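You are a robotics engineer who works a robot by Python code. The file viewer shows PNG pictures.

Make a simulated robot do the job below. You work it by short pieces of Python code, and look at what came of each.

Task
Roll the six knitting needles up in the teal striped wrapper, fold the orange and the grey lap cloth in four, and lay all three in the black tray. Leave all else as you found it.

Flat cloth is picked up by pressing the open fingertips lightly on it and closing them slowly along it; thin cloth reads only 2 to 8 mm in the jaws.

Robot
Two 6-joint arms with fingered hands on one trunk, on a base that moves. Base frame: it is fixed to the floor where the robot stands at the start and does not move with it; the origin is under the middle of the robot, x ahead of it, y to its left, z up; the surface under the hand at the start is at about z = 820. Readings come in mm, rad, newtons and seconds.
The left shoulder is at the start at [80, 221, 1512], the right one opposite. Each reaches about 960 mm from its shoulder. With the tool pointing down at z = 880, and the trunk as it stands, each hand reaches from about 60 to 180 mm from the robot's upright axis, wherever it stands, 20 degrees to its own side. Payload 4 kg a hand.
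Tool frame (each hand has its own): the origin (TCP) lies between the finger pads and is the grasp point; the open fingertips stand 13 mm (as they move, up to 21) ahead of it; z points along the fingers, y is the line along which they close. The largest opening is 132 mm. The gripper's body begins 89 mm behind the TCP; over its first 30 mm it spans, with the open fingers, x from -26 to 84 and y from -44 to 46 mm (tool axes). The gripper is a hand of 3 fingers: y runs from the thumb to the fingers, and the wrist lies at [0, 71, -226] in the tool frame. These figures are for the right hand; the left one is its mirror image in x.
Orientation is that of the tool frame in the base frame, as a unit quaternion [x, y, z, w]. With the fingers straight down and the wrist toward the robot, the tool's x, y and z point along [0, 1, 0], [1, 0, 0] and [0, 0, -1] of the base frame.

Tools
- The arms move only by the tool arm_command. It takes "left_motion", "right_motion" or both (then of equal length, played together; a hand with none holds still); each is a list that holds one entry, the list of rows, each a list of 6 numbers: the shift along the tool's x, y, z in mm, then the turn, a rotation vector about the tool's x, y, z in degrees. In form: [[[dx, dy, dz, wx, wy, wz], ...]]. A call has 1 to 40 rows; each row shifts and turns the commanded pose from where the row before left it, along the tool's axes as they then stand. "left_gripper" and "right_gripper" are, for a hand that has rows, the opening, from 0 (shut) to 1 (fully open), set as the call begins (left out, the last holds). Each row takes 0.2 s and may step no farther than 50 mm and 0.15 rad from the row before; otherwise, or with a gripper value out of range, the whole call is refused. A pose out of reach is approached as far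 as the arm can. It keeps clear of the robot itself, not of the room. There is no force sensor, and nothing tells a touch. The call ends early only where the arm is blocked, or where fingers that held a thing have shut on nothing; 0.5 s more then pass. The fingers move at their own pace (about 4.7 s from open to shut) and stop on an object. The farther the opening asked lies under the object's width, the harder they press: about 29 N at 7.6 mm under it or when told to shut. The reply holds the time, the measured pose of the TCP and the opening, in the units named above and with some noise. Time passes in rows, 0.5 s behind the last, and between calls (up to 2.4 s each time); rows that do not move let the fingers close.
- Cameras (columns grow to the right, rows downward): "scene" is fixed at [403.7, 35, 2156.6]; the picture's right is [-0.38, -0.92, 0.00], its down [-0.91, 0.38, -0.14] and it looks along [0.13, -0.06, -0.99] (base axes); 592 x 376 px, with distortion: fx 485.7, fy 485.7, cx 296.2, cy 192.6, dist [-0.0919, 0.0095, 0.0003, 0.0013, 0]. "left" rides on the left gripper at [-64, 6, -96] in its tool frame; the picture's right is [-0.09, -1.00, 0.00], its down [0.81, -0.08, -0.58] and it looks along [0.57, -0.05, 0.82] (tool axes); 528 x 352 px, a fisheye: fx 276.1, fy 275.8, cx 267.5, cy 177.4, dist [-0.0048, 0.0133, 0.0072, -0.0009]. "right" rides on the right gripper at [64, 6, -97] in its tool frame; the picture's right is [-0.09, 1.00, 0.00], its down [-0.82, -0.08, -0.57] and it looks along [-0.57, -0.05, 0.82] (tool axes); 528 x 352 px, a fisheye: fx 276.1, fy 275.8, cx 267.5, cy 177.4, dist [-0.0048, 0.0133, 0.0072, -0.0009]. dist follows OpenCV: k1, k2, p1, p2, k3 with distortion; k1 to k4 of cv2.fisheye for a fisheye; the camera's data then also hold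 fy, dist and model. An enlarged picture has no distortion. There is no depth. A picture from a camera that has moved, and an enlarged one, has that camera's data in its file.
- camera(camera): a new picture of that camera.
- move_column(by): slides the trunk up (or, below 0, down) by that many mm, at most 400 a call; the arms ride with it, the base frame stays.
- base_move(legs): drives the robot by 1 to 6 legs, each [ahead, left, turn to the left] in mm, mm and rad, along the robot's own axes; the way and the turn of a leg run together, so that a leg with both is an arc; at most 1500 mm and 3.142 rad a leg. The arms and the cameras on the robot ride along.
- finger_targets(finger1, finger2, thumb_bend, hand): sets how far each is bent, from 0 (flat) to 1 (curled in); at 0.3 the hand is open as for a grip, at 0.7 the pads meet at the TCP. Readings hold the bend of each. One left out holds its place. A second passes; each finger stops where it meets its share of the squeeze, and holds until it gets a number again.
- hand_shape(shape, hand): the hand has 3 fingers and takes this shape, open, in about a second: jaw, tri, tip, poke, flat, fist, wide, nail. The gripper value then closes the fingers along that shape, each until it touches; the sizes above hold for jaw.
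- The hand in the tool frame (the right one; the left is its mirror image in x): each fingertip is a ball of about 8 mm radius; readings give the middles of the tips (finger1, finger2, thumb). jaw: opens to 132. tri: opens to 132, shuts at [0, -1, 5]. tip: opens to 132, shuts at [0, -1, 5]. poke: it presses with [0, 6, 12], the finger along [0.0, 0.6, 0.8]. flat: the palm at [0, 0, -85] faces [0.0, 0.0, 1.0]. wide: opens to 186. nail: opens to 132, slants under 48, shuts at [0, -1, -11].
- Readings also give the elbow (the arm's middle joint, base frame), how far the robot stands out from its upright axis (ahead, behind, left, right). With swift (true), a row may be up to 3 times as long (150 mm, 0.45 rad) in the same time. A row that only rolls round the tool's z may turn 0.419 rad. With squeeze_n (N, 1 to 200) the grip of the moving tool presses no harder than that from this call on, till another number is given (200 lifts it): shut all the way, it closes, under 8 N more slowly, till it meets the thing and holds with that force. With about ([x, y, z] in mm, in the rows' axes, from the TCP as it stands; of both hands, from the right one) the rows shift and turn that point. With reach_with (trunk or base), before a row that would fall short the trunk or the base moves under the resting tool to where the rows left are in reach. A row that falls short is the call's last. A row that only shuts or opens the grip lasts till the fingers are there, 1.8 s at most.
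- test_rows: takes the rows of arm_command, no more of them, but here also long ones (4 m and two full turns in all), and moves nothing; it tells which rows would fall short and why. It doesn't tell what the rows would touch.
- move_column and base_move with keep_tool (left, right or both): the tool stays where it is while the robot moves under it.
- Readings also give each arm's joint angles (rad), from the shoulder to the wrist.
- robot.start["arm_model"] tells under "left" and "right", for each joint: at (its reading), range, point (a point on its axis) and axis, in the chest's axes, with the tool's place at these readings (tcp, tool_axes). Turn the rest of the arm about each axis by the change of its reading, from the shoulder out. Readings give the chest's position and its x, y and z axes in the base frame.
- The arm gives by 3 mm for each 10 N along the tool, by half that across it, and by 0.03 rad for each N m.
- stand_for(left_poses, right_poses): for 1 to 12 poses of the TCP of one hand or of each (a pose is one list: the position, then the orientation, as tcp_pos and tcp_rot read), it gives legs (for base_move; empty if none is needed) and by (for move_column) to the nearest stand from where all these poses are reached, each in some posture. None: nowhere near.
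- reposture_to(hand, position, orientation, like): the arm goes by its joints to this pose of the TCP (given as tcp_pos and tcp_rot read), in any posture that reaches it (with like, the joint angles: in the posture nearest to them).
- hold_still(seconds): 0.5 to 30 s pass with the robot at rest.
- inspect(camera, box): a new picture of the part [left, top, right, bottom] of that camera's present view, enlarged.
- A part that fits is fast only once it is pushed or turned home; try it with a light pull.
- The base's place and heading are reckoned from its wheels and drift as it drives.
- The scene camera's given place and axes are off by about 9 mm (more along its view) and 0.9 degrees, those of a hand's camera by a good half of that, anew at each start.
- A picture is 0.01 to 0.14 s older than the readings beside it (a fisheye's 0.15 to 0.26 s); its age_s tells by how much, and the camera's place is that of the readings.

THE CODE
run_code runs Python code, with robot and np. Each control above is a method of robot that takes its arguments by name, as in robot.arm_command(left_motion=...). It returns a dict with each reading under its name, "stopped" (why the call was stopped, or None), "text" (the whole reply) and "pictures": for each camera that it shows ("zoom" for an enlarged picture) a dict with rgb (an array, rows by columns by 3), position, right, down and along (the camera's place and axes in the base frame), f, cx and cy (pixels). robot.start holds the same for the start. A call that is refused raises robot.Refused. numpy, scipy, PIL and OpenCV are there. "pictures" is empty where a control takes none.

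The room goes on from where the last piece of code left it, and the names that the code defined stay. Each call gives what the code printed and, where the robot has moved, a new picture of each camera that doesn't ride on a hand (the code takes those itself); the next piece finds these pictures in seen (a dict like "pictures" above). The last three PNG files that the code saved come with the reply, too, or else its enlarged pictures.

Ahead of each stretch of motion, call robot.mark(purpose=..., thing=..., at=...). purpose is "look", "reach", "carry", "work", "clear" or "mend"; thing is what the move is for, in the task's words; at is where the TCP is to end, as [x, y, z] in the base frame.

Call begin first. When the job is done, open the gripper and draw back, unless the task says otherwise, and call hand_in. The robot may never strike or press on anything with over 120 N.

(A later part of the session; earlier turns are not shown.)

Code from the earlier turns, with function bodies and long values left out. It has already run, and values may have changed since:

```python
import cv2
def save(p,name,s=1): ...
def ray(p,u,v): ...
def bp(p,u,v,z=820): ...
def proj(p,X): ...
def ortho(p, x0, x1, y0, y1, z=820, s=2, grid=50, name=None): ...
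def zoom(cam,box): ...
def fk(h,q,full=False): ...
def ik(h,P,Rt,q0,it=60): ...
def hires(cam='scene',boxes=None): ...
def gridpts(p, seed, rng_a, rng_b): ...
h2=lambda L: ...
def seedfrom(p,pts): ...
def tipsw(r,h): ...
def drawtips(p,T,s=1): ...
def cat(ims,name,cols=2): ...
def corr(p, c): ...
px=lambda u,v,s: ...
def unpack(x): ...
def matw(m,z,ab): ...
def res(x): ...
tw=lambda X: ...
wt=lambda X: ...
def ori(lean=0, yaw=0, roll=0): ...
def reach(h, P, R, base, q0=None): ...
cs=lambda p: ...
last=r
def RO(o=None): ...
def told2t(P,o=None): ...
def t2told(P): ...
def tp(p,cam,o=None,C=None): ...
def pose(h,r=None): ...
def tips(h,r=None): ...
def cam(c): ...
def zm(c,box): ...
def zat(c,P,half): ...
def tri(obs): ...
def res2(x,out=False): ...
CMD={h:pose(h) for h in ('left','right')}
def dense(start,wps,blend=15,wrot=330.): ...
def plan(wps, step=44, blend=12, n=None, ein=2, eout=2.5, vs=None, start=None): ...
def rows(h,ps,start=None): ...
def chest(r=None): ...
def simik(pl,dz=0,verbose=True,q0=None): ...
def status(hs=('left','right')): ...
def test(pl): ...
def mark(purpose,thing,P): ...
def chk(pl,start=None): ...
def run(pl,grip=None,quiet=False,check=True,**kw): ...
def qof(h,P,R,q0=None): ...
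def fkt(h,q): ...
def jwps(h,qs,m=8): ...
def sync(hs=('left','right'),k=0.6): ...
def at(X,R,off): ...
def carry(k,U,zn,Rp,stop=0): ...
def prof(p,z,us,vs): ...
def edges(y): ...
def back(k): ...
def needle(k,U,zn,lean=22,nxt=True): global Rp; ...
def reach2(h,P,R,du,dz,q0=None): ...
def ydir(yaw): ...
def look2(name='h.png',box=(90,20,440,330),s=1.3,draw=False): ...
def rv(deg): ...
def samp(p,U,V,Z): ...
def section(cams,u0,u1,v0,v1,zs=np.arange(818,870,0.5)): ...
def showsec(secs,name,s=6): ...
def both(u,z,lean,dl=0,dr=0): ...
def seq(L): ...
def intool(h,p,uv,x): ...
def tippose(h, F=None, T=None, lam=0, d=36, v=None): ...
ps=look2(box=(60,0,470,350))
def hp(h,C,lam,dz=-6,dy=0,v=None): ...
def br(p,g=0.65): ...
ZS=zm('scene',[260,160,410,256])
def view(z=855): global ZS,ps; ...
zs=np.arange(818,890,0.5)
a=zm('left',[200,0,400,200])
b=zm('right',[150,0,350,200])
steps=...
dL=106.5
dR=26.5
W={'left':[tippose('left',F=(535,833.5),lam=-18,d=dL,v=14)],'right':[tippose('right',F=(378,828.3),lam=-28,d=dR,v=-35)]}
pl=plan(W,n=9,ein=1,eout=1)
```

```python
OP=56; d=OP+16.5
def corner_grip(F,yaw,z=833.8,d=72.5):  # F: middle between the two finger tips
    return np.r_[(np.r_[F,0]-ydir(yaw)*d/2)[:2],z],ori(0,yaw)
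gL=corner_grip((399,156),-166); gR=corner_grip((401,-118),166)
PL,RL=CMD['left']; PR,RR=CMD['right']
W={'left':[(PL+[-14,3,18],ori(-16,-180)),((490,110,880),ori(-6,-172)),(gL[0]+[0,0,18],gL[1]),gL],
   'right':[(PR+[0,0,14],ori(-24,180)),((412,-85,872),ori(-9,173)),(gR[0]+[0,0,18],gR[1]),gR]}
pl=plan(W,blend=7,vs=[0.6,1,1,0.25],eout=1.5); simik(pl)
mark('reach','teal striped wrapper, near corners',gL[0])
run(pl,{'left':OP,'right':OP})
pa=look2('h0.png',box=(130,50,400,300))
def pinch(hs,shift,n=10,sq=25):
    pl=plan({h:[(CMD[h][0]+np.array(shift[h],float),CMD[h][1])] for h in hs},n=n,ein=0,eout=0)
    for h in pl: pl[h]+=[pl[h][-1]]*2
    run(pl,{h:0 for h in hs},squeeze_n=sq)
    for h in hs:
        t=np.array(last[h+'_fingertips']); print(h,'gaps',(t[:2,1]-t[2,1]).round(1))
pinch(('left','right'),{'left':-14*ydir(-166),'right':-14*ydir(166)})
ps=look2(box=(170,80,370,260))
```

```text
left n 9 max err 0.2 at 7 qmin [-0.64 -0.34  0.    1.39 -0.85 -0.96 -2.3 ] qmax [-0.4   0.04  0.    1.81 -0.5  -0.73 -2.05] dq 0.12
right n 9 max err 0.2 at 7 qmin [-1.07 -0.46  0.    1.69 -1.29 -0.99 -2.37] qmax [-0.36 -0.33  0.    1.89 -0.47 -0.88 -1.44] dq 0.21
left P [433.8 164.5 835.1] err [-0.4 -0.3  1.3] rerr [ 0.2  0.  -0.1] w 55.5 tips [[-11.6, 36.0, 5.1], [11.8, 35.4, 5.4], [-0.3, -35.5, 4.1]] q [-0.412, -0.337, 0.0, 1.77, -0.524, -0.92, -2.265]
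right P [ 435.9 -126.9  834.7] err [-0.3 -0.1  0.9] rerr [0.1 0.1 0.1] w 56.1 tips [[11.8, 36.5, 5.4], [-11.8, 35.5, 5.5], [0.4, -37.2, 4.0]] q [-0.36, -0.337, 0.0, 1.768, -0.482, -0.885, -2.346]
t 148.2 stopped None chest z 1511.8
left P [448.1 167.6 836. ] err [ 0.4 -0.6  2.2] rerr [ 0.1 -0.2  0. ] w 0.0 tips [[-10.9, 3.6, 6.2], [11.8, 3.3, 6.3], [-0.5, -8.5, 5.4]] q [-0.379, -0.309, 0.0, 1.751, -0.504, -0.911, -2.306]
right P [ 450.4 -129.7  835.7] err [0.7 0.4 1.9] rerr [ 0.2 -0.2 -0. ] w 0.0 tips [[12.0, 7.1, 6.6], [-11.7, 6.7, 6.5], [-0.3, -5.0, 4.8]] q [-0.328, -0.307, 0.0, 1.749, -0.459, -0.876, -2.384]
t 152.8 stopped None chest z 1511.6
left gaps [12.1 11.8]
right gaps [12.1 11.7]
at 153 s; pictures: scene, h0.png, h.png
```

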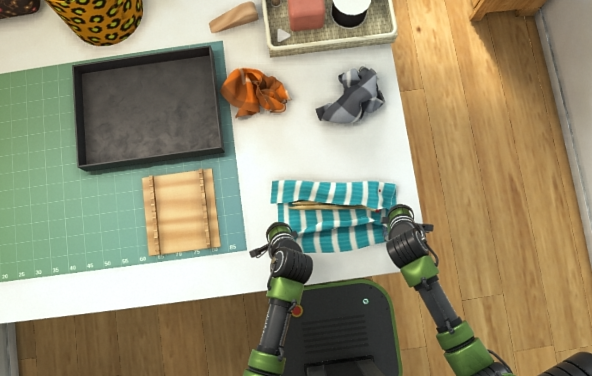

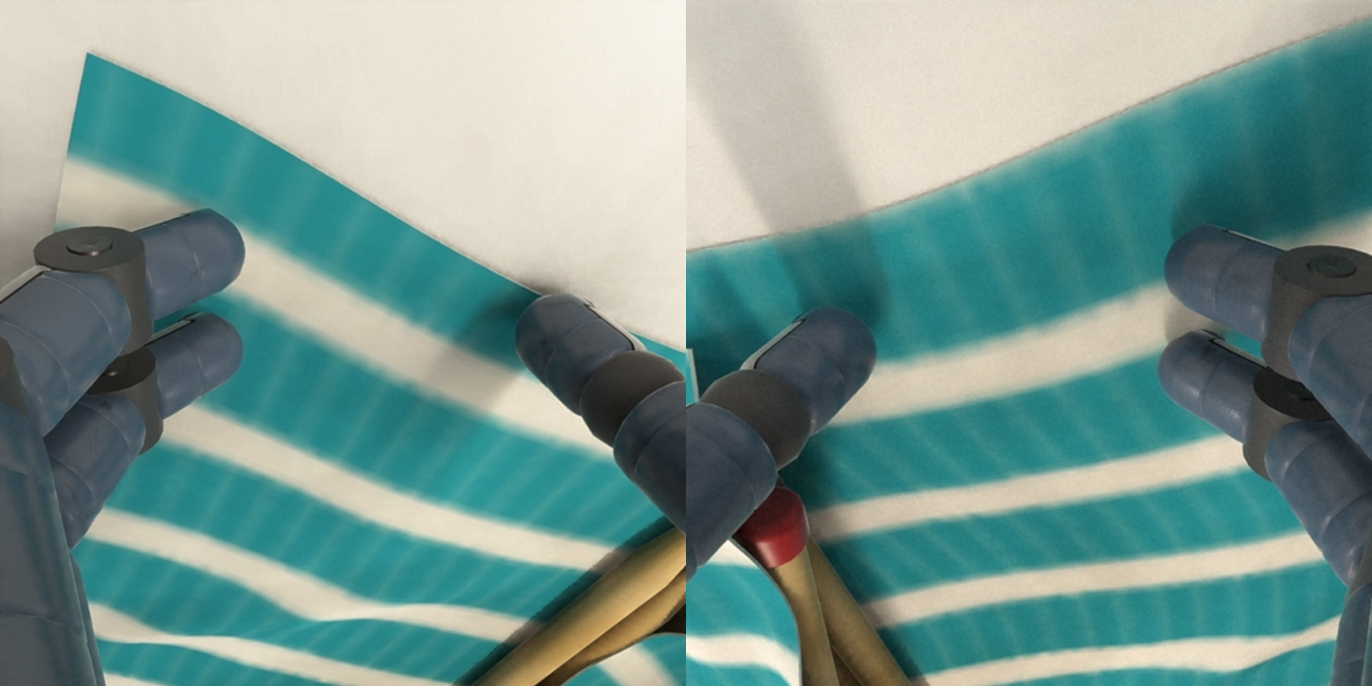

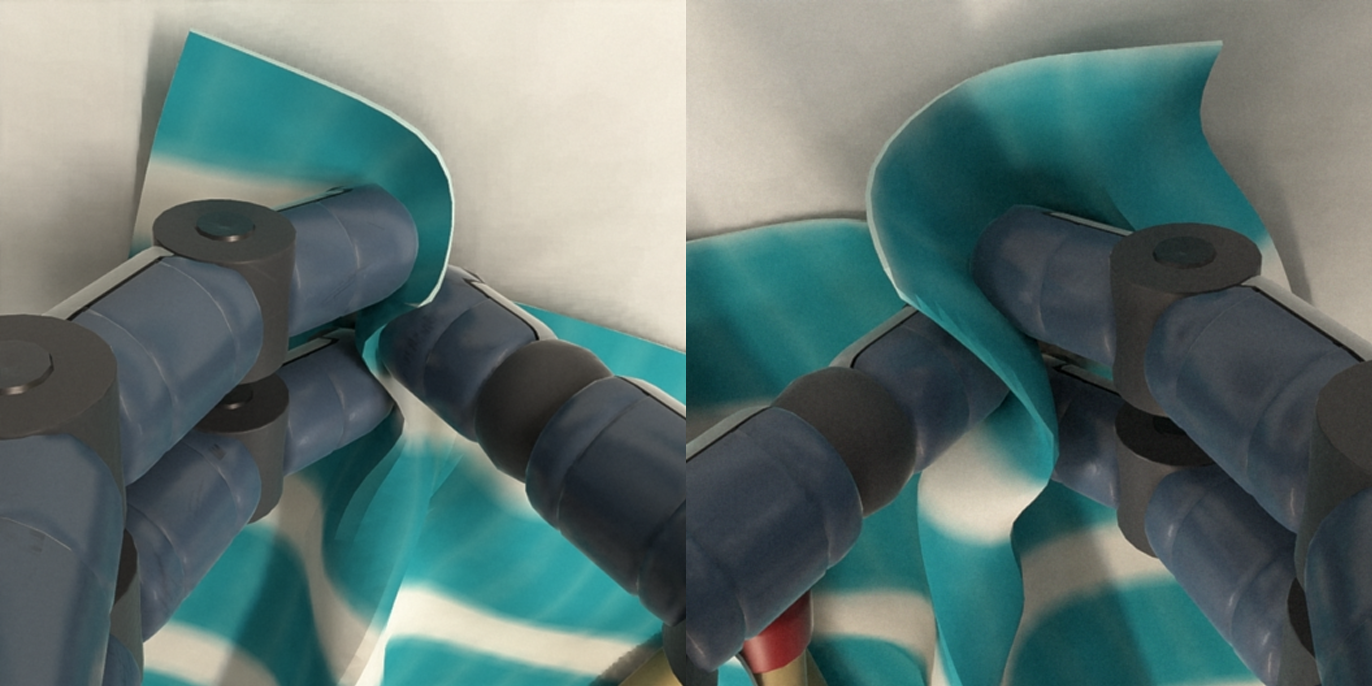

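```python
view(835)
```

```text
at 153 s; pictures: h.png, s.png
```

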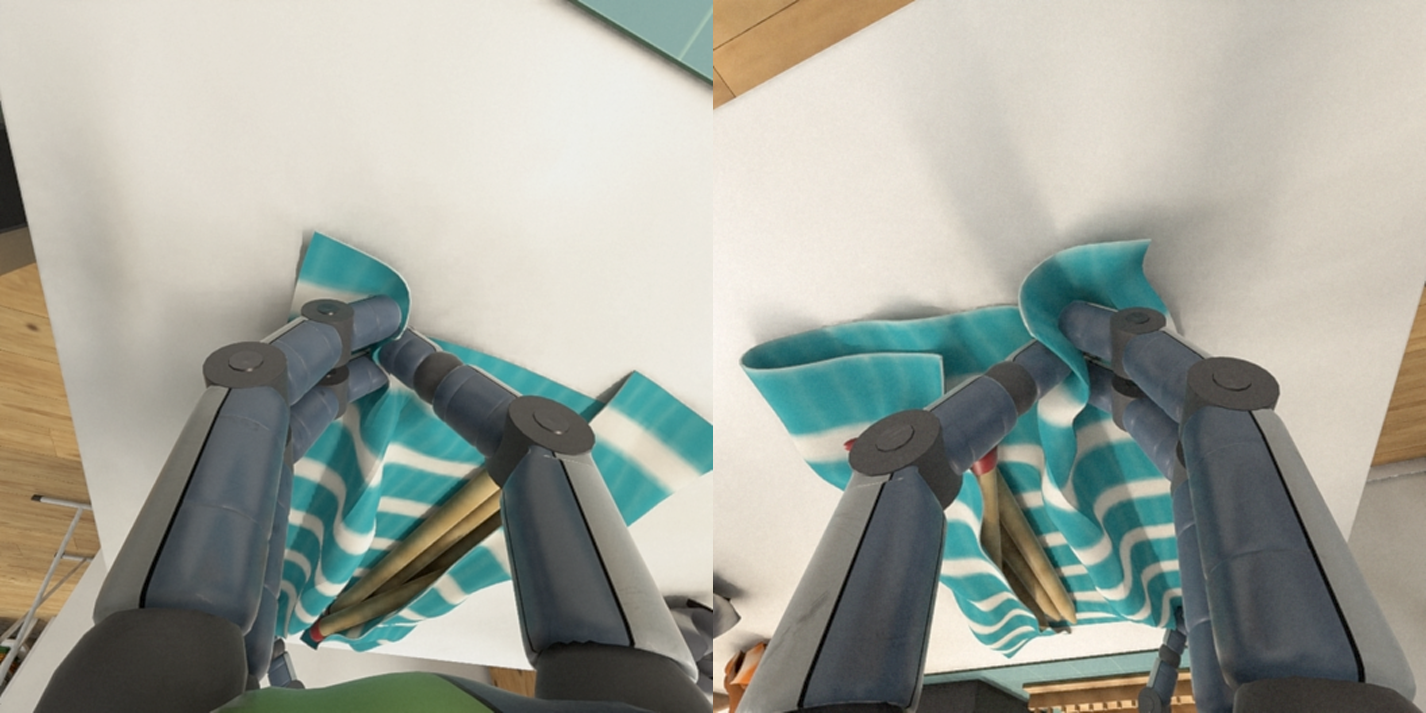

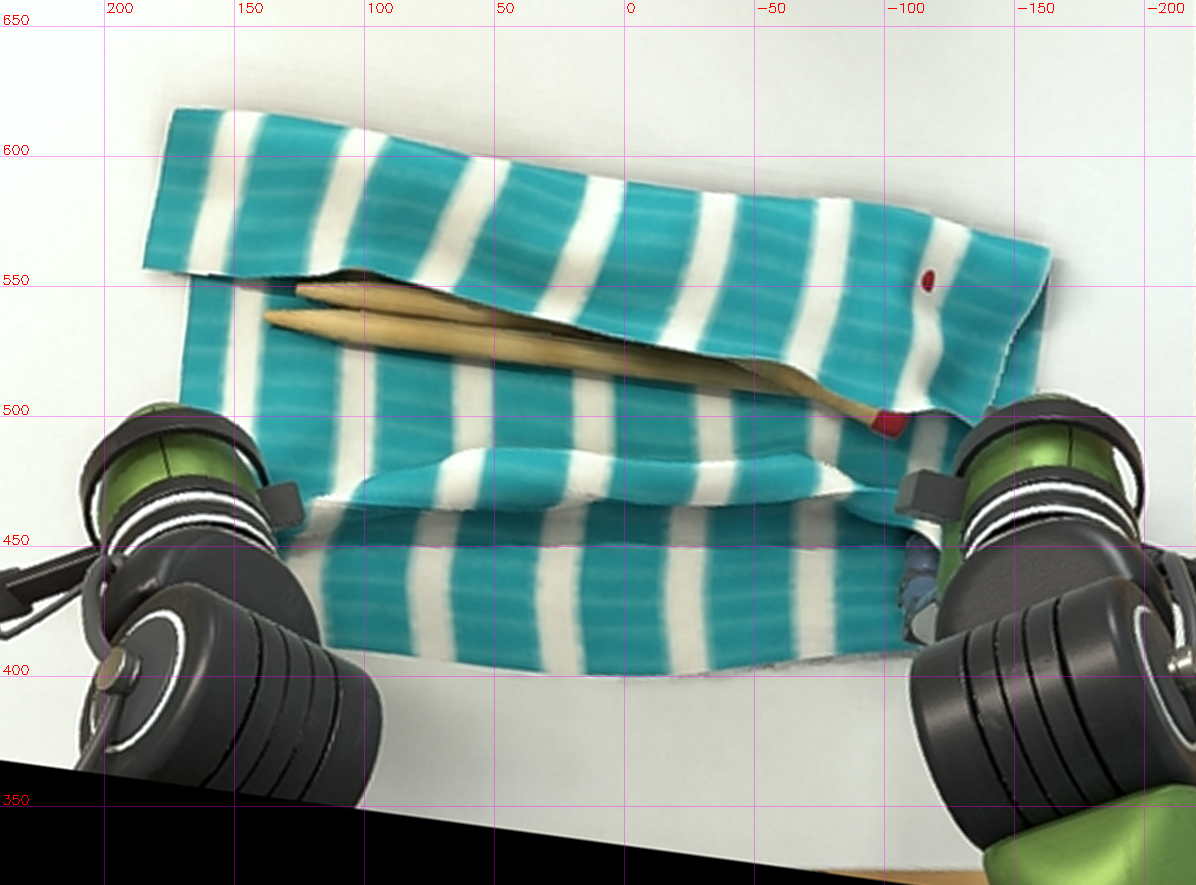

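```python
def ph(h,u,v,z,lam,yaw=166): return (np.array([u,v,z],float),ori(lam,-yaw if h=='left' else yaw))
W={'left':[ph('left',452,168,860,0),ph('left',490,169,908,5),ph('left',545,169,928,12),ph('left',592,169,914,18)],
   'right':[ph('right',453,-131,857,0),ph('right',492,-134,892,5),ph('right',542,-136,912,12),ph('right',590,-137,903,18)]}
pl=plan(W,blend=14,step=20); simik(pl)
mark('work','teal striped wrapper',W['left'][-1][0])
run(pl)
view(850)
```

```text
left n 13 max err 0.1 at 0 qmin [-0.37 -0.3   0.    1.44 -0.49 -1.32 -2.72] qmax [-0.16  0.22  0.    1.85 -0.15 -0.91 -2.33] dq 0.09
right n 13 max err 0.1 at 12 qmin [-0.33 -0.3   0.    1.41 -0.46 -1.28 -2.76] qmax [-0.13  0.22  0.    1.81 -0.14 -0.89 -2.39] dq 0.09
left P [591.3 168.8 914.9] err [-0.7 -0.2  0.9] rerr [ 0.2  0.1 -0.1] w 0.0 tips [[-11.9, 0.5, 4.8], [12.2, 1.8, 6.3], [-0.1, -7.8, 4.3]] q [-0.162, 0.204, 0.0, 1.478, -0.159, -1.332, -2.716]
right P [ 589.7 -136.5  902.6] err [-0.3  0.5 -0.4] rerr [-0.1  0.1  0.2] w 0.0 tips [[12.2, 5.6, 5.3], [-11.7, 6.7, 6.5], [-0.6, -5.5, 3.5]] q [-0.136, 0.204, 0.0, 1.443, -0.141, -1.29, -2.759]
t 156.5 stopped None chest z 1511.6
at 157 s; pictures: scene, h.png, s.png
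```

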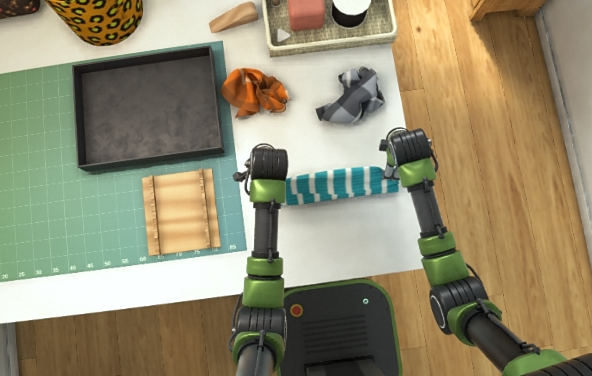

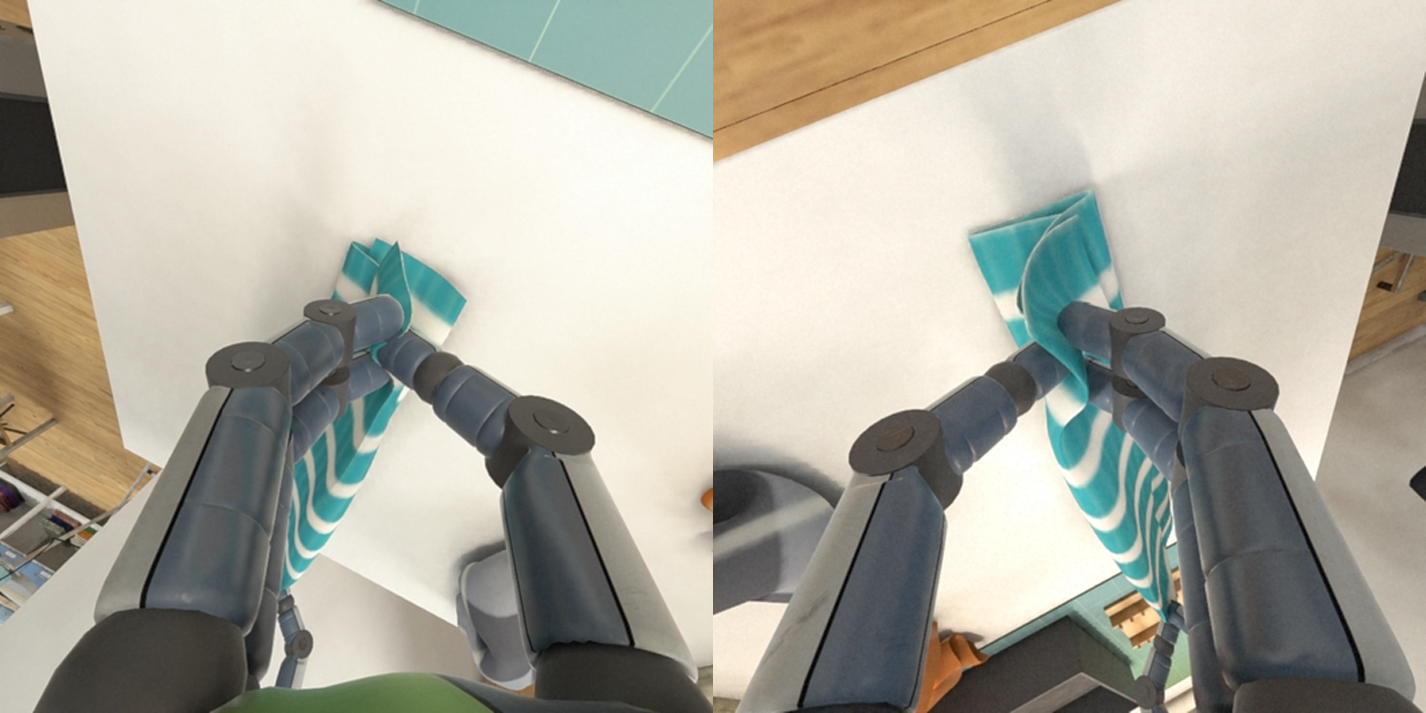

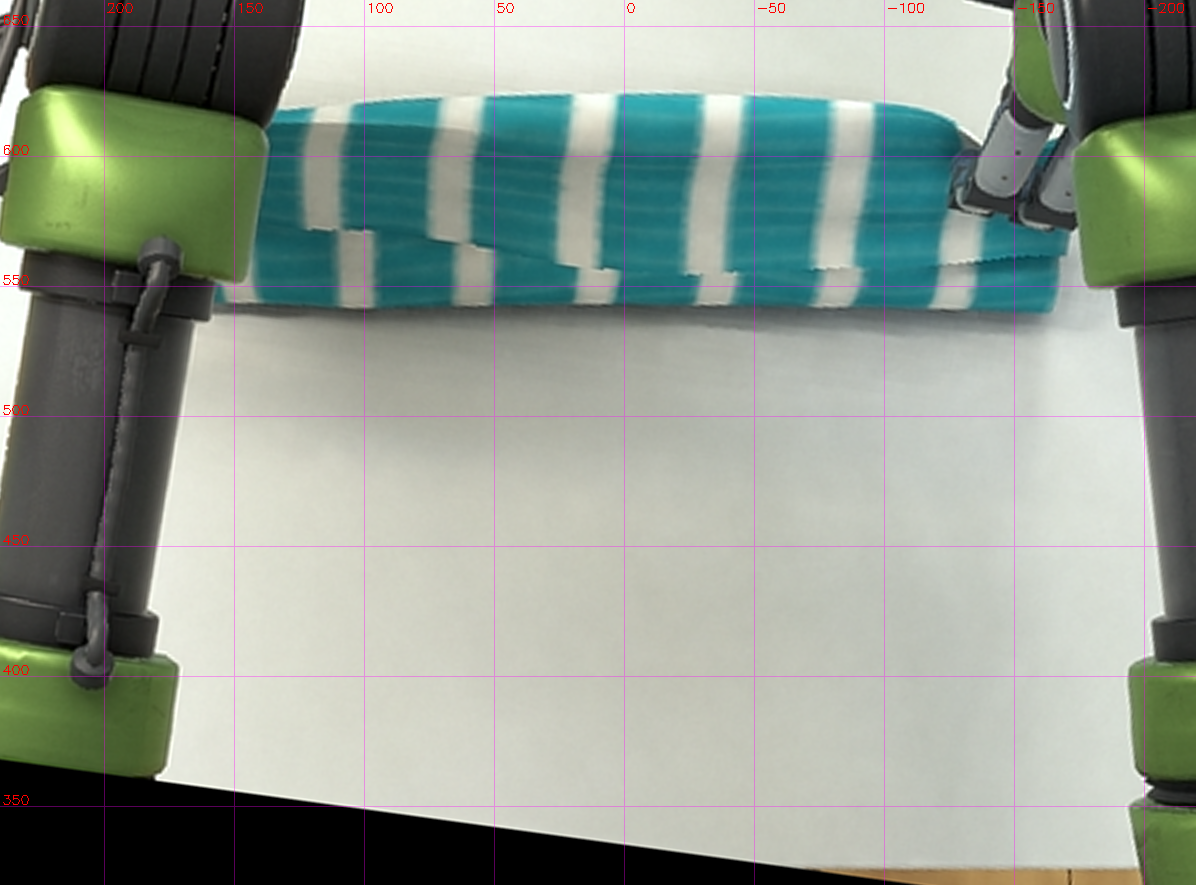

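```python
W={'left':[ph('left',618,169,885,22),ph('left',630,169,841,25)],'right':[ph('right',616,-137,878,22),ph('right',627,-137,841,25)]}
pl=plan(W,blend=12,step=18); simik(pl)
mark('work','teal striped wrapper',W['left'][-1][0])
run(pl)
ZS=zm('scene',[245,140,425,275]); o0=ortho(ZS,480,740,-220,240,z=840,s=2.2)
mark('clear','teal striped wrapper',(650,169,880))
W={'left':[ph('left',638,169,845,25)],'right':[ph('right',635,-137,845,25)]}
run(plan(W,n=5,ein=1,eout=0),{'left':26,'right':26},quiet=True)
VL,VR=92.,-68.
W={'left':[ph('left',655,167,868,22),ph('left',635,135,905,10,174),ph('left',585,VL,900,-4,180)],'right':[ph('right',652,-135,868,22),ph('right',633,-105,905,10,174),ph('right',583,VR,900,-4,180)]}
pl=plan(W,blend=12,vs=[0.5,1,1],ein=1); simik(pl)
mark('reach','roll of needles',W['left'][-1][0])
run(pl,{'left':90,'right':90}); sync(k=0.5)
ps=[zm(h,[60,0,470,350]) for h in ('left','right')]; cat([cv2.resize(br(x,0.8),None,fx=1.35,fy=1.35,interpolation=cv2.INTER_CUBIC) for x in ps],'h.png')
ZS=zm('scene',[245,140,425,275]); o1=ortho(ZS,480,740,-220,240,z=840,s=2.2); cat([o0,o1],'s.png',1)
showsec([section([ps[0],ps[1],ZS],520,700,-20,35,zs)],'sec.png',s=5)
```

```text
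left n 7 max err 0.1 at 6 qmin [-0.16  0.23  0.    0.86 -0.15 -1.31 -2.73] qmax [-0.12  0.47  0.    1.42 -0.11 -1.08 -2.72] dq 0.12
right n 7 max err 0.2 at 0 qmin [-0.13  0.23  0.    0.86 -0.14 -1.28 -2.77] qmax [-0.11  0.46  0.    1.4  -0.1  -1.08 -2.76] dq 0.12
left P [630.2 168.8 842.5] err [ 0.2 -0.2  1.5] rerr [0.1 0.  0. ] w 0.0 tips [[-11.9, 0.5, 4.8], [12.2, 1.8, 6.3], [-0.1, -7.8, 4.3]] q [-0.127, 0.445, 0.0, 0.908, -0.11, -1.11, -2.723]
right P [ 627.4 -136.5  840.9] err [ 0.4  0.5 -0.1] rerr [ 0.  -0.2  0.3] w 0.0 tips [[12.2, 5.6, 5.3], [-11.7, 6.7, 6.5], [-0.6, -5.5, 3.5]] q [-0.106, 0.44, 0.0, 0.911, -0.096, -1.1, -2.772]
t 158.4 stopped None chest z 1511.7
left n 7 max err 0.2 at 6 qmin [-0.4   0.02  0.    0.87 -0.35 -1.14 -2.75] qmax [-0.13  0.49  0.    1.61 -0.12 -0.93 -2.63] dq 0.23
right n 7 max err 0.2 at 6 qmin [-0.35  0.    0.    0.88 -0.29 -1.14 -2.8 ] qmax [-0.11  0.48  0.    1.63 -0.11 -0.92 -2.71] dq 0.23
left P [585.   92.2 900.5] err [0.  0.2 0.5] rerr [-0.2 -0.1 -0.1] w 91.2 tips [[-11.5, 52.5, 5.9], [12.8, 53.1, 4.9], [0.2, -53.3, 3.9]] q [-0.4, 0.016, 0.0, 1.62, -0.349, -0.935, -2.627]
right P [583.4 -67.5 899.4] err [ 0.4  0.5 -0.6] rerr [-0.1  0.1  0.2] w 91.2 tips [[11.0, 52.9, 4.7], [-11.9, 52.9, 6.3], [0.3, -53.9, 4.4]] q [-0.349, -0.003, 0.0, 1.639, -0.293, -0.915, -2.714]
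t 162.6 stopped None chest z 1511.6
at 163 s; pictures: scene, h.png, s.png, sec.png
```

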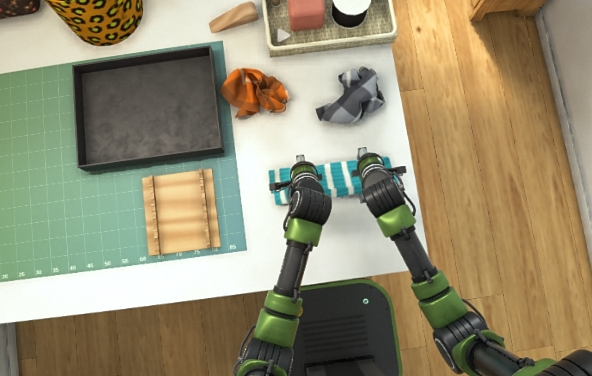

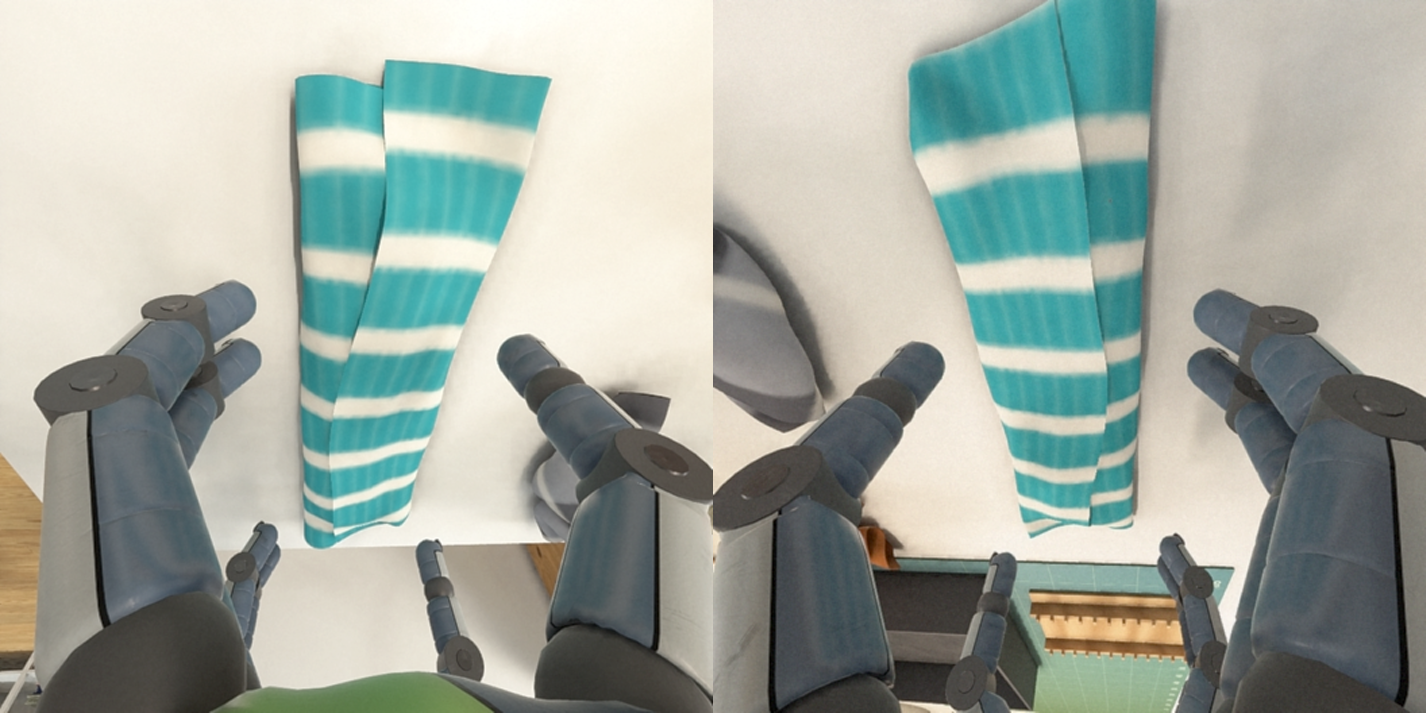

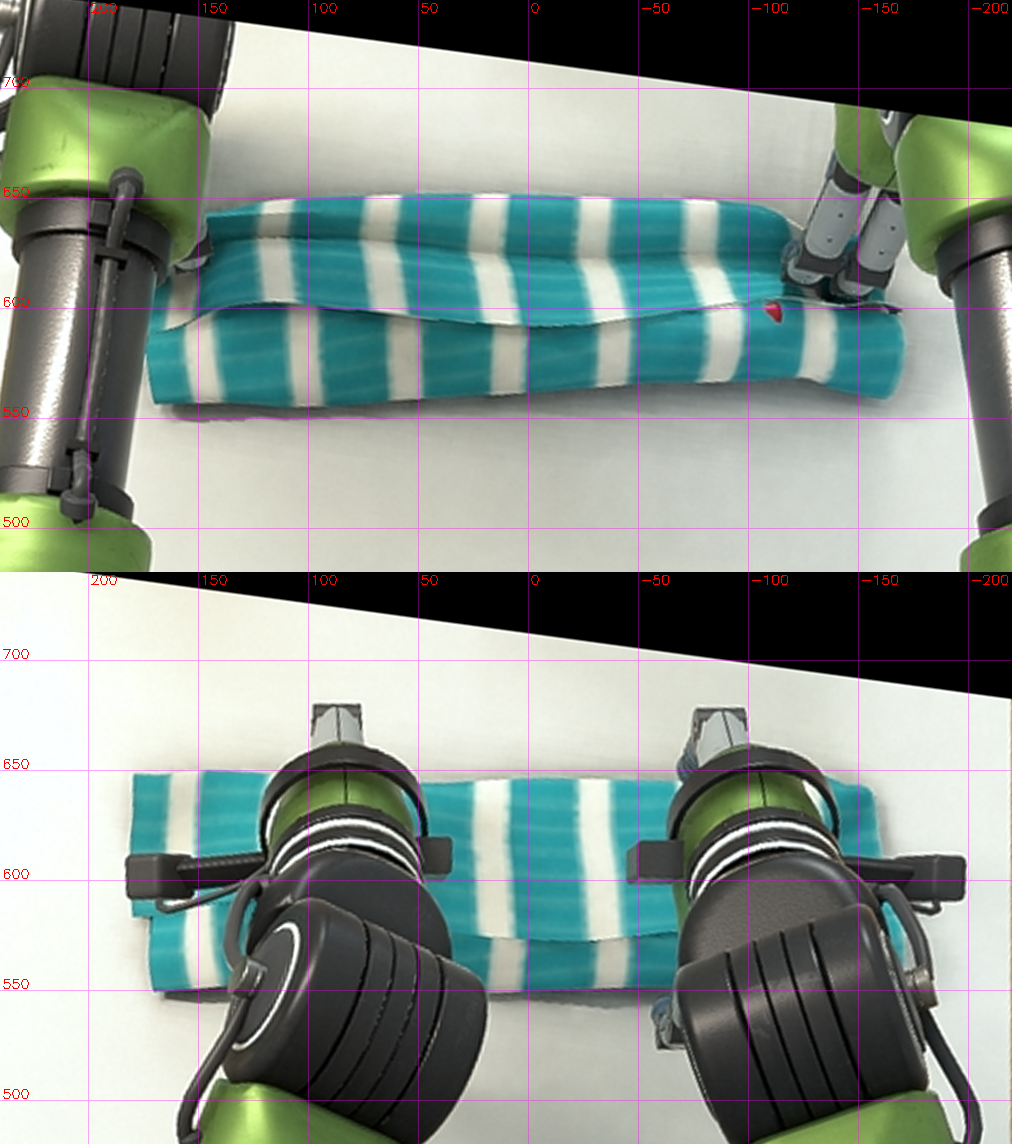

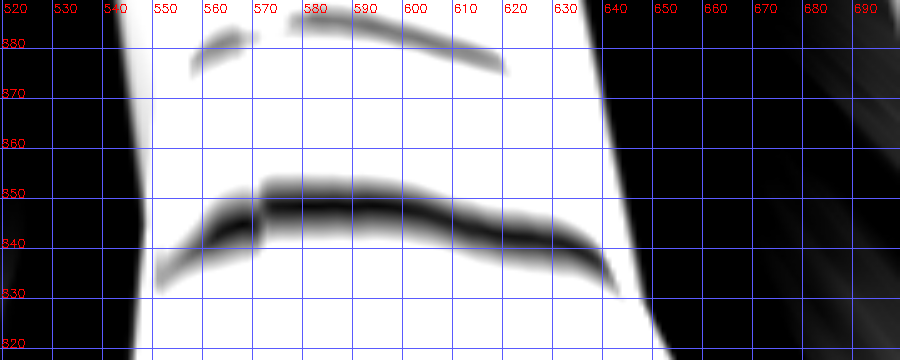

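```python
d=96.5; vs_={'left':108,'right':-92}; off={'left':8,'right':0}
W={h:[tippose(h,F=(578+off[h],866),lam=-17,d=d,v=vs_[h]),tippose(h,F=(587+off[h],852.5),lam=-20,d=d,v=vs_[h]),tippose(h,F=(608+off[h]/2,849),lam=-20,d=d,v=vs_[h]),tippose(h,F=(632,843),lam=-20,d=d,v=vs_[h]),
      tippose(h,F=(657,839),lam=-21,d=d,v=vs_[h]),tippose(h,F=(660,872),lam=-20,d=d,v=vs_[h]),(np.array([625,(vs_[h]+{'left':VL,'right':VR}[h])/2,912.]),ori(-10,-180 if h=='left' else 180)),(np.array([585,{'left':VL,'right':VR}[h],898.]),ori(-4,-180 if h=='left' else 180))] for h in ('left','right')}
pl=plan(W,blend=8,vs=[0.8,0.4,0.3,0.3,0.3,0.6,1,1]); simik(pl)
mark('mend','end of the wrapper',W['left'][4][0])
run(pl,{'left':80,'right':80})
ps=[zm(h,[60,0,470,350]) for h in ('left','right')]; cat([cv2.resize(br(x,0.8),None,fx=1.35,fy=1.35,interpolation=cv2.INTER_CUBIC) for x in ps],'h.png')
ZS=zm('scene',[245,110,425,245]); o1=ortho(ZS,480,800,-220,240,z=835,s=2.2,name='s.png')
showsec([section([ps[0],ps[1],ZS],520,740,-20,35,zs)],'sec.png',s=5)
```

```text
left n 15 max err 0.2 at 5 qmin [-0.4   0.02  0.    1.21 -0.71 -0.93 -2.63] qmax [-0.31  0.19  0.    1.59 -0.35 -0.44 -2.32] dq 0.16
right n 15 max err 0.1 at 0 qmin [-0.34 -0.02  0.    1.23 -0.57 -0.91 -2.73] qmax [-0.25  0.17  0.    1.62 -0.29 -0.4  -2.48] dq 0.17
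left P [584.9  92.  899. ] err [-0.1 -0.   1. ] rerr [ 0.  -0.2  0. ] w 81.0 tips [[-11.4, 48.3, 5.0], [11.8, 47.6, 4.4], [0.2, -49.0, 3.8]] q [-0.401, 0.017, 0.0, 1.613, -0.354, -0.934, -2.621]
right P [584.8 -68.1 897.9] err [-0.2 -0.1 -0.1] rerr [-0.1 -0.1 -0.2] w 80.4 tips [[11.6, 48.0, 4.4], [-12.6, 47.8, 5.7], [-0.8, -49.3, 3.8]] q [-0.349, 0.0, 0.0, 1.628, -0.304, -0.911, -2.702]
t 166.4 stopped None chest z 1511.6
at 166 s; pictures: scene, h.png, s.png, sec.png
```

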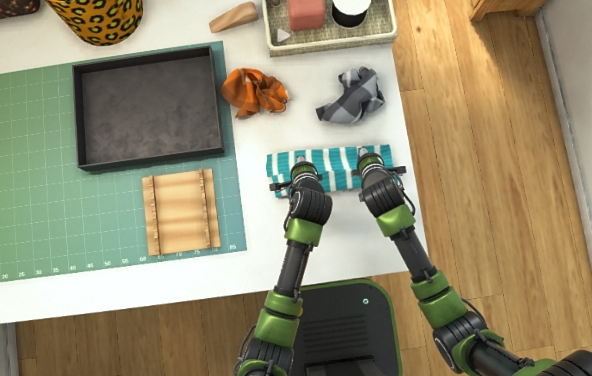

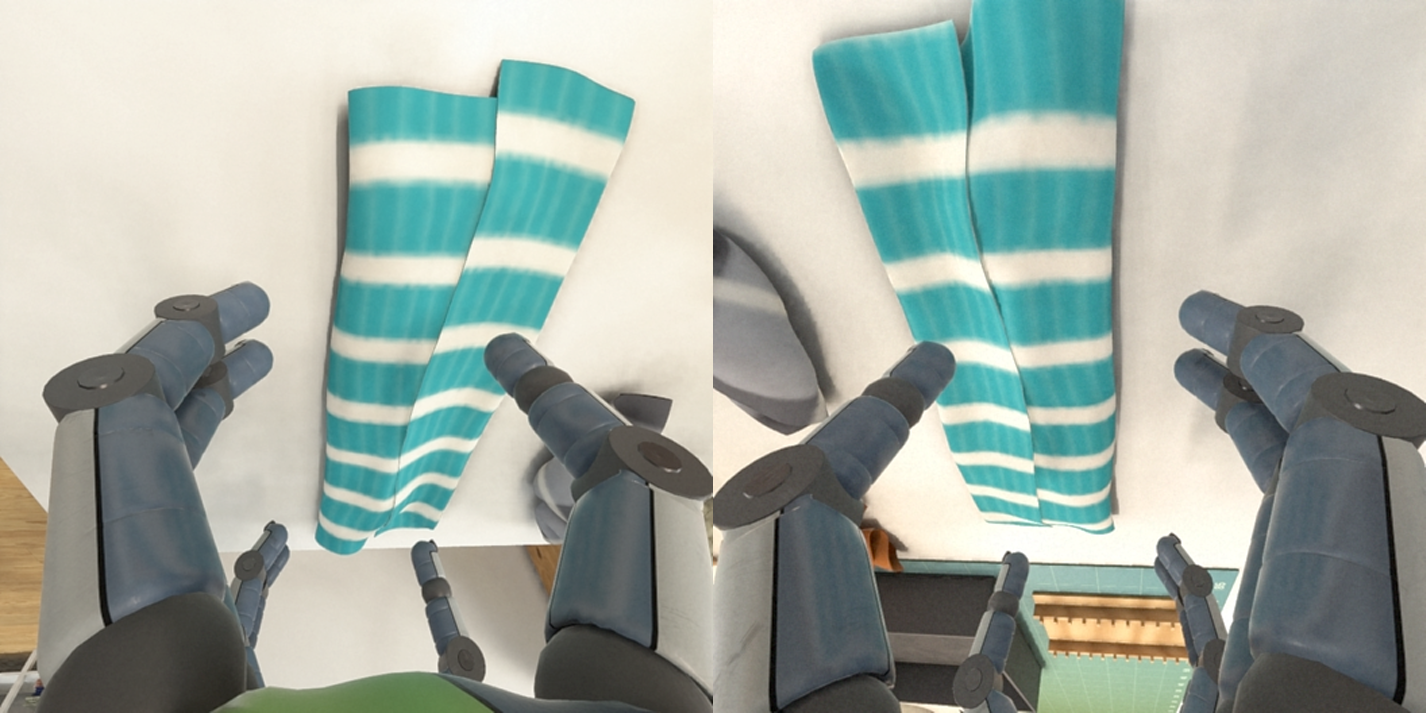

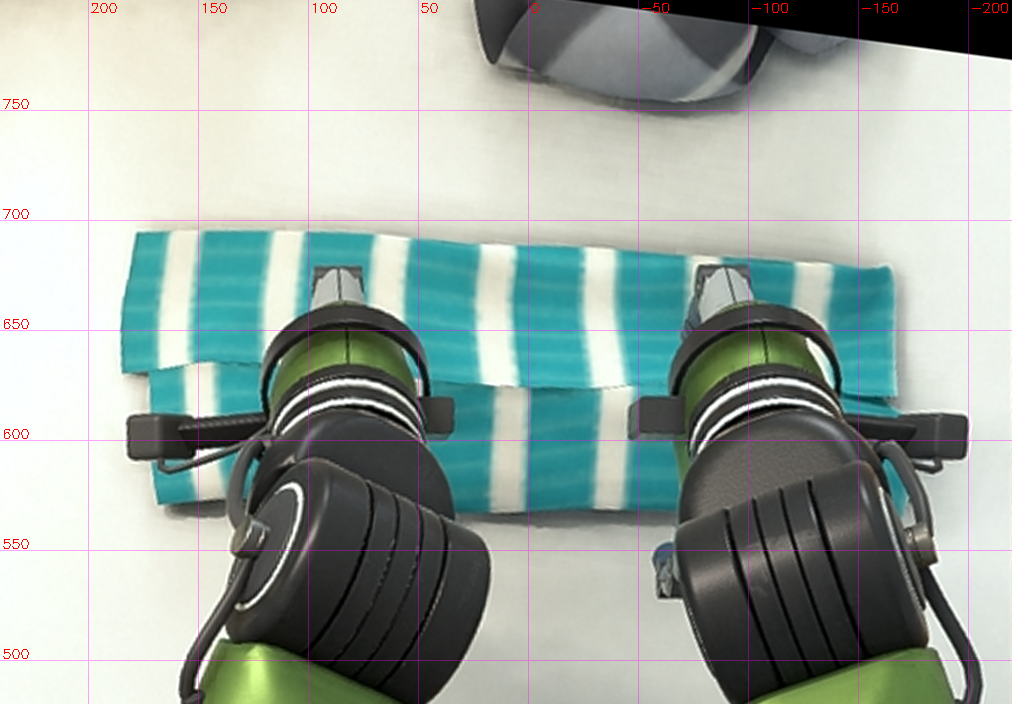

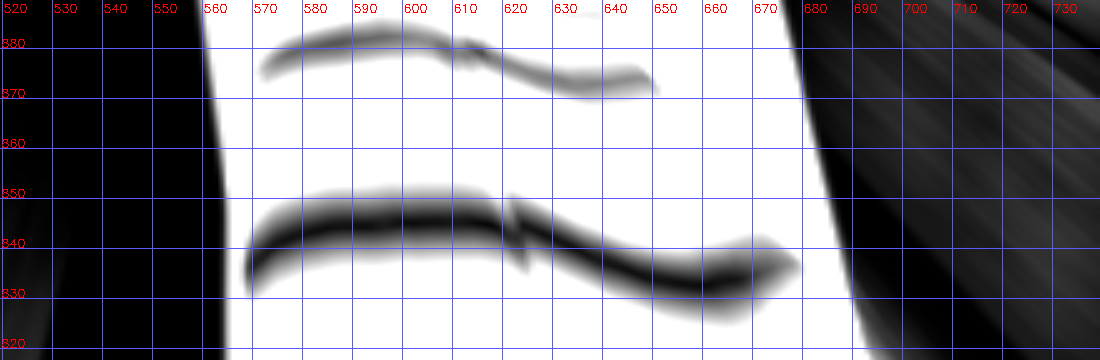

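```python
def spx(u,v,z=835): return proj(ZS,[u,v,z])[0]
print('L corner',tri([(ps[0],px(502,60,1.35)),(ZS,spx(630.5,185.5))]))
print('R corner',tri([(ps[1],px(953-713,20,1.35)),(ZS,spx(620,-166.5))]))
showsec([section([ps[0],ps[1],ZS],550,720,135,175,zs),section([ps[0],ZS],550,720,140,172,zs),section([ps[0],ps[1],ZS],550,720,-150,-105,zs)],'sec.png',s=5)
a=zm('left',[230,20,450,200]); b=zm('right',[110,0,340,200]); c_=zm('left',[210,270,340,350]); d_=zm('right',[190,270,330,350])
cat([br(x,0.8) for x in (a,b,c_,d_)],'h1.png')
```

```text
L corner (array([634.901, 186.978, 809.364]), [np.float64(0.2911165709705173), np.float64(0.8086571415848424)])
R corner (array([ 621.574, -170.509,  826.079]), [np.float64(0.6761383709825776), np.float64(1.8781621416184175)])
at 166 s; pictures: sec.png, h1.png
```

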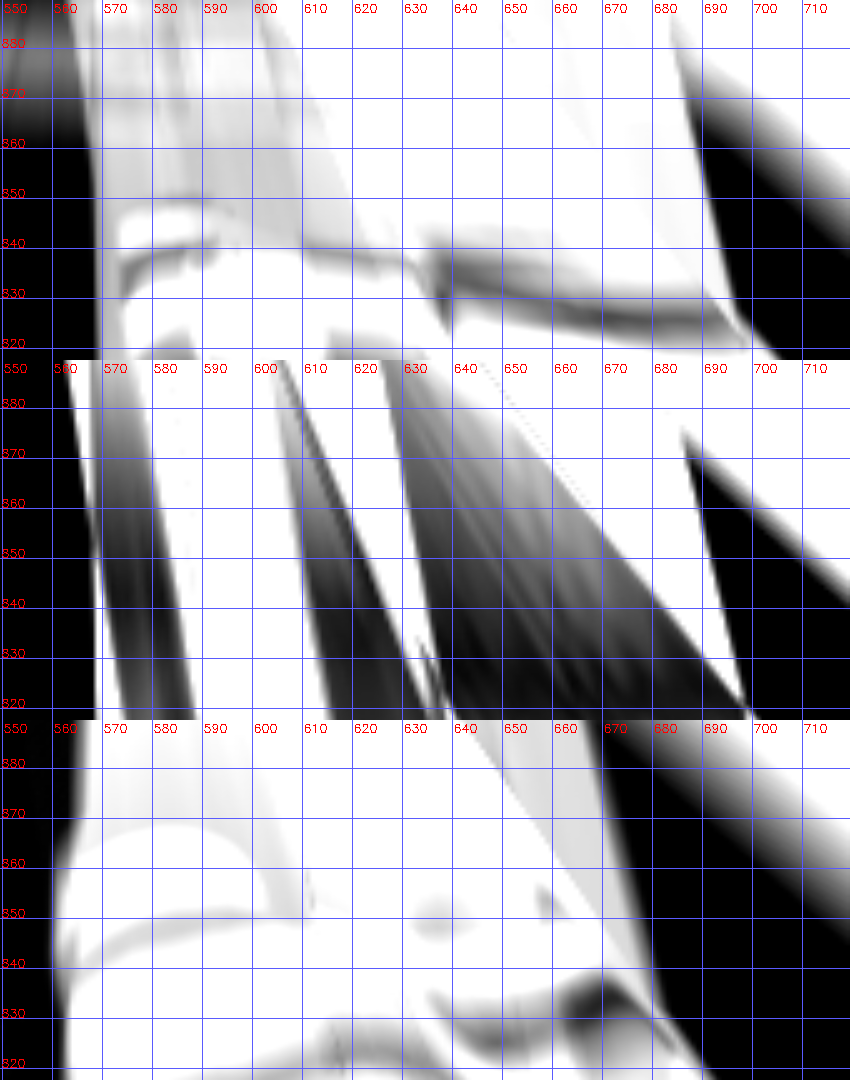

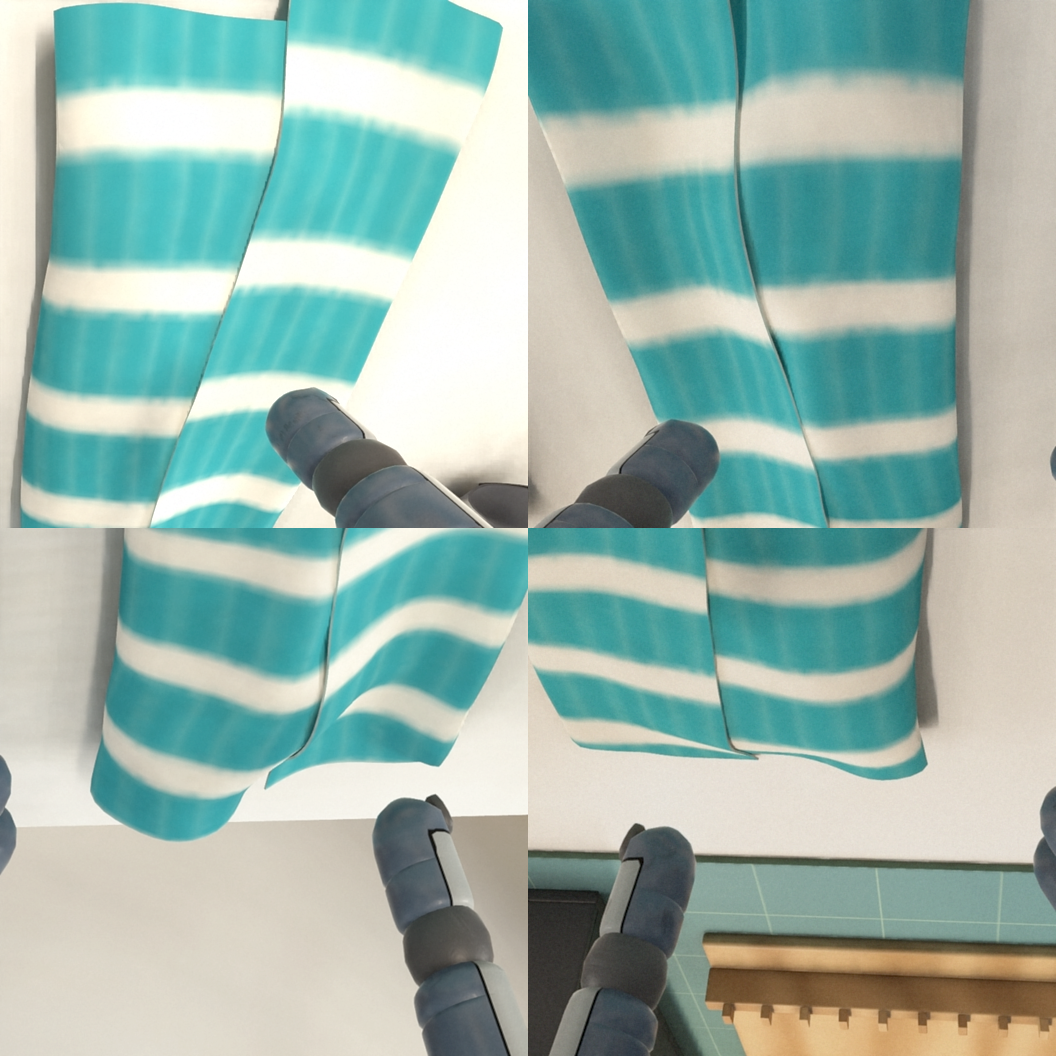

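```python
print('L hem corner',tri([(ps[0],px(502,60,1.35)),(d_,(229,229))]))
print('R hem corner',tri([(ps[1],px(953-713,20,1.35)),(c_,(267,259))]))
print('L fold end',tri([(ps[0],px(634,100,1.35)),(d_,(50,218))]))
print('R fold end',tri([(ps[1],px(815-713,48,1.35)),(c_,(440,237))]))
for u in (575,590,605,615): print(u,[bp(c_,x,y,z).round(0) for x,y,z in [(190,310,850)]]);break
for v in (-165,):
    for x,y in [(110,290),(150,305),(190,311),(225,295),(250,265)]:
        o=c_['position']; d=ray(c_,x,y)[0]; print('R end',(o+d*(v-o[1])/d[1]).round(0))
for x,y in [(398,243),(370,250),(320,240),(270,227),(230,224)]:
    o=d_['position']; d=ray(d_,x,y)[0]; print('L end',(o+d*(170-o[1])/d[1]).round(0))
```

```text
L hem corner (array([632.97 , 185.569, 819.029]), [np.float64(1.7987750626906125), np.float64(1.7987750626905052)])
R hem corner (array([ 618.417, -169.296,  833.705]), [np.float64(0.6869060703868108), np.float64(0.6869060703869904)])
L fold end (array([699.45 , 179.238, 818.407]), [np.float64(2.778552105144619), np.float64(2.7785521051444824)])
R fold end (array([ 678.957, -169.747,  826.404]), [np.float64(1.0503063956805299), np.float64(1.0503063956803114)])
575 [array([ 591., -167.,  850.])]
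R end [ 565. -165.  844.]
R end [ 578. -165.  849.]
R end [ 591. -165.  851.]
R end [ 602. -165.  847.]
R end [ 611. -165.  837.]
L end [572. 170. 832.]
L end [582. 170. 834.]
L end [599. 170. 831.]
L end [617. 170. 827.]
L end [631. 170. 826.]
at 166 s; pictures: none, as the robot has not moved
```

```python
d=45.; F0={'left':617,'right':607}
W={h:[tippose(h,F=(F0[h]-8,872),lam=-4,d=d),tippose(h,F=(F0[h],860),lam=-3,d=d),tippose(h,F=(F0[h],846.5),lam=-3,d=d)] for h in ('left','right')}
pl=plan(W,blend=5,step=14,vs=[1,0.8,0.5]); simik(pl)
mark('reach','roll of needles',W['left'][-1][0])
run(pl,{'left':28.5,'right':28.5})
W={h:[tippose(h,F=(F0[h]-70,846),lam=-3,d=d)] for h in ('left','right')}
mark('work','roll of needles',W['left'][-1][0])
run(plan(W,step=9,ein=1,eout=1))
print(tips('left').round(1),tips('right').round(1))
def view(z=845,u0=480,u1=700):
    global ps,ZS
    ps=[zm(h,[60,0,470,350]) for h in ('left','right')]; cat([cv2.resize(br(x,0.8),None,fx=1.35,fy=1.35,interpolation=cv2.INTER_CUBIC) for x in ps],'h.png')
    ZS=zm('scene',[245,125,425,260]); o1=ortho(ZS,400,740,-220,240,z=z,s=2.3,name='s.png')
    showsec([section([ps[0],ps[1],ZS],u0,u1,-20,35,zs)],'sec.png',s=5)
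view()
```

```text
left n 10 max err 0.1 at 6 qmin [-0.39  0.04  0.    1.25 -0.35 -0.92 -2.64] qmax [-0.34  0.2   0.    1.58 -0.34 -0.77 -2.62] dq 0.05
right n 10 max err 0.2 at 4 qmin [-0.34  0.02  0.    1.31 -0.29 -0.9  -2.72] qmax [-0.31  0.16  0.    1.6  -0.28 -0.76 -2.7 ] dq 0.05
left P [639.3  92.  853.1] err [0.1 0.  0.7] rerr [ 0.1 -0.1 -0.1] w 27.9 tips [[-12.2, 21.8, 5.6], [11.5, 21.9, 4.7], [-0.1, -22.9, 3.6]] q [-0.351, 0.183, 0.0, 1.281, -0.354, -0.775, -2.618]
right P [629.3 -68.2 852.6] err [ 0.  -0.2  0.2] rerr [-0.   0.1 -0.2] w 27.6 tips [[11.7, 21.8, 4.5], [-11.8, 21.5, 4.5], [0.4, -23.4, 3.9]] q [-0.311, 0.141, 0.0, 1.333, -0.298, -0.771, -2.698]
t 168.8 stopped None chest z 1511.6
left P [569.8  91.8 852.6] err [ 0.6 -0.2  0.7] rerr [ 0.1 -0.1 -0.1] w 28.5 tips [[-12.2, 21.8, 5.6], [11.5, 21.9, 4.7], [-0.1, -22.9, 3.6]] q [-0.415, 0.005, 0.0, 1.496, -0.393, -0.833, -2.553]
right P [559.3 -68.  852.5] err [ 0.1 -0.   0.6] rerr [-0.   0.1 -0.2] w 27.0 tips [[11.7, 21.8, 4.5], [-11.8, 21.5, 4.5], [0.4, -23.4, 3.9]] q [-0.367, -0.038, 0.0, 1.543, -0.337, -0.819, -2.635]
t 171.6 stopped None chest z 1511.6
[[548.3 104.  845.9]
 [548.2  80.3 846.7]
 [592.9  91.9 850.2]] [[537.7 -79.7 846.9]
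 [538.1 -56.2 846.9]
 [582.9 -68.5 849.8]]
at 172 s; pictures: scene, h.png, s.png, sec.png
```

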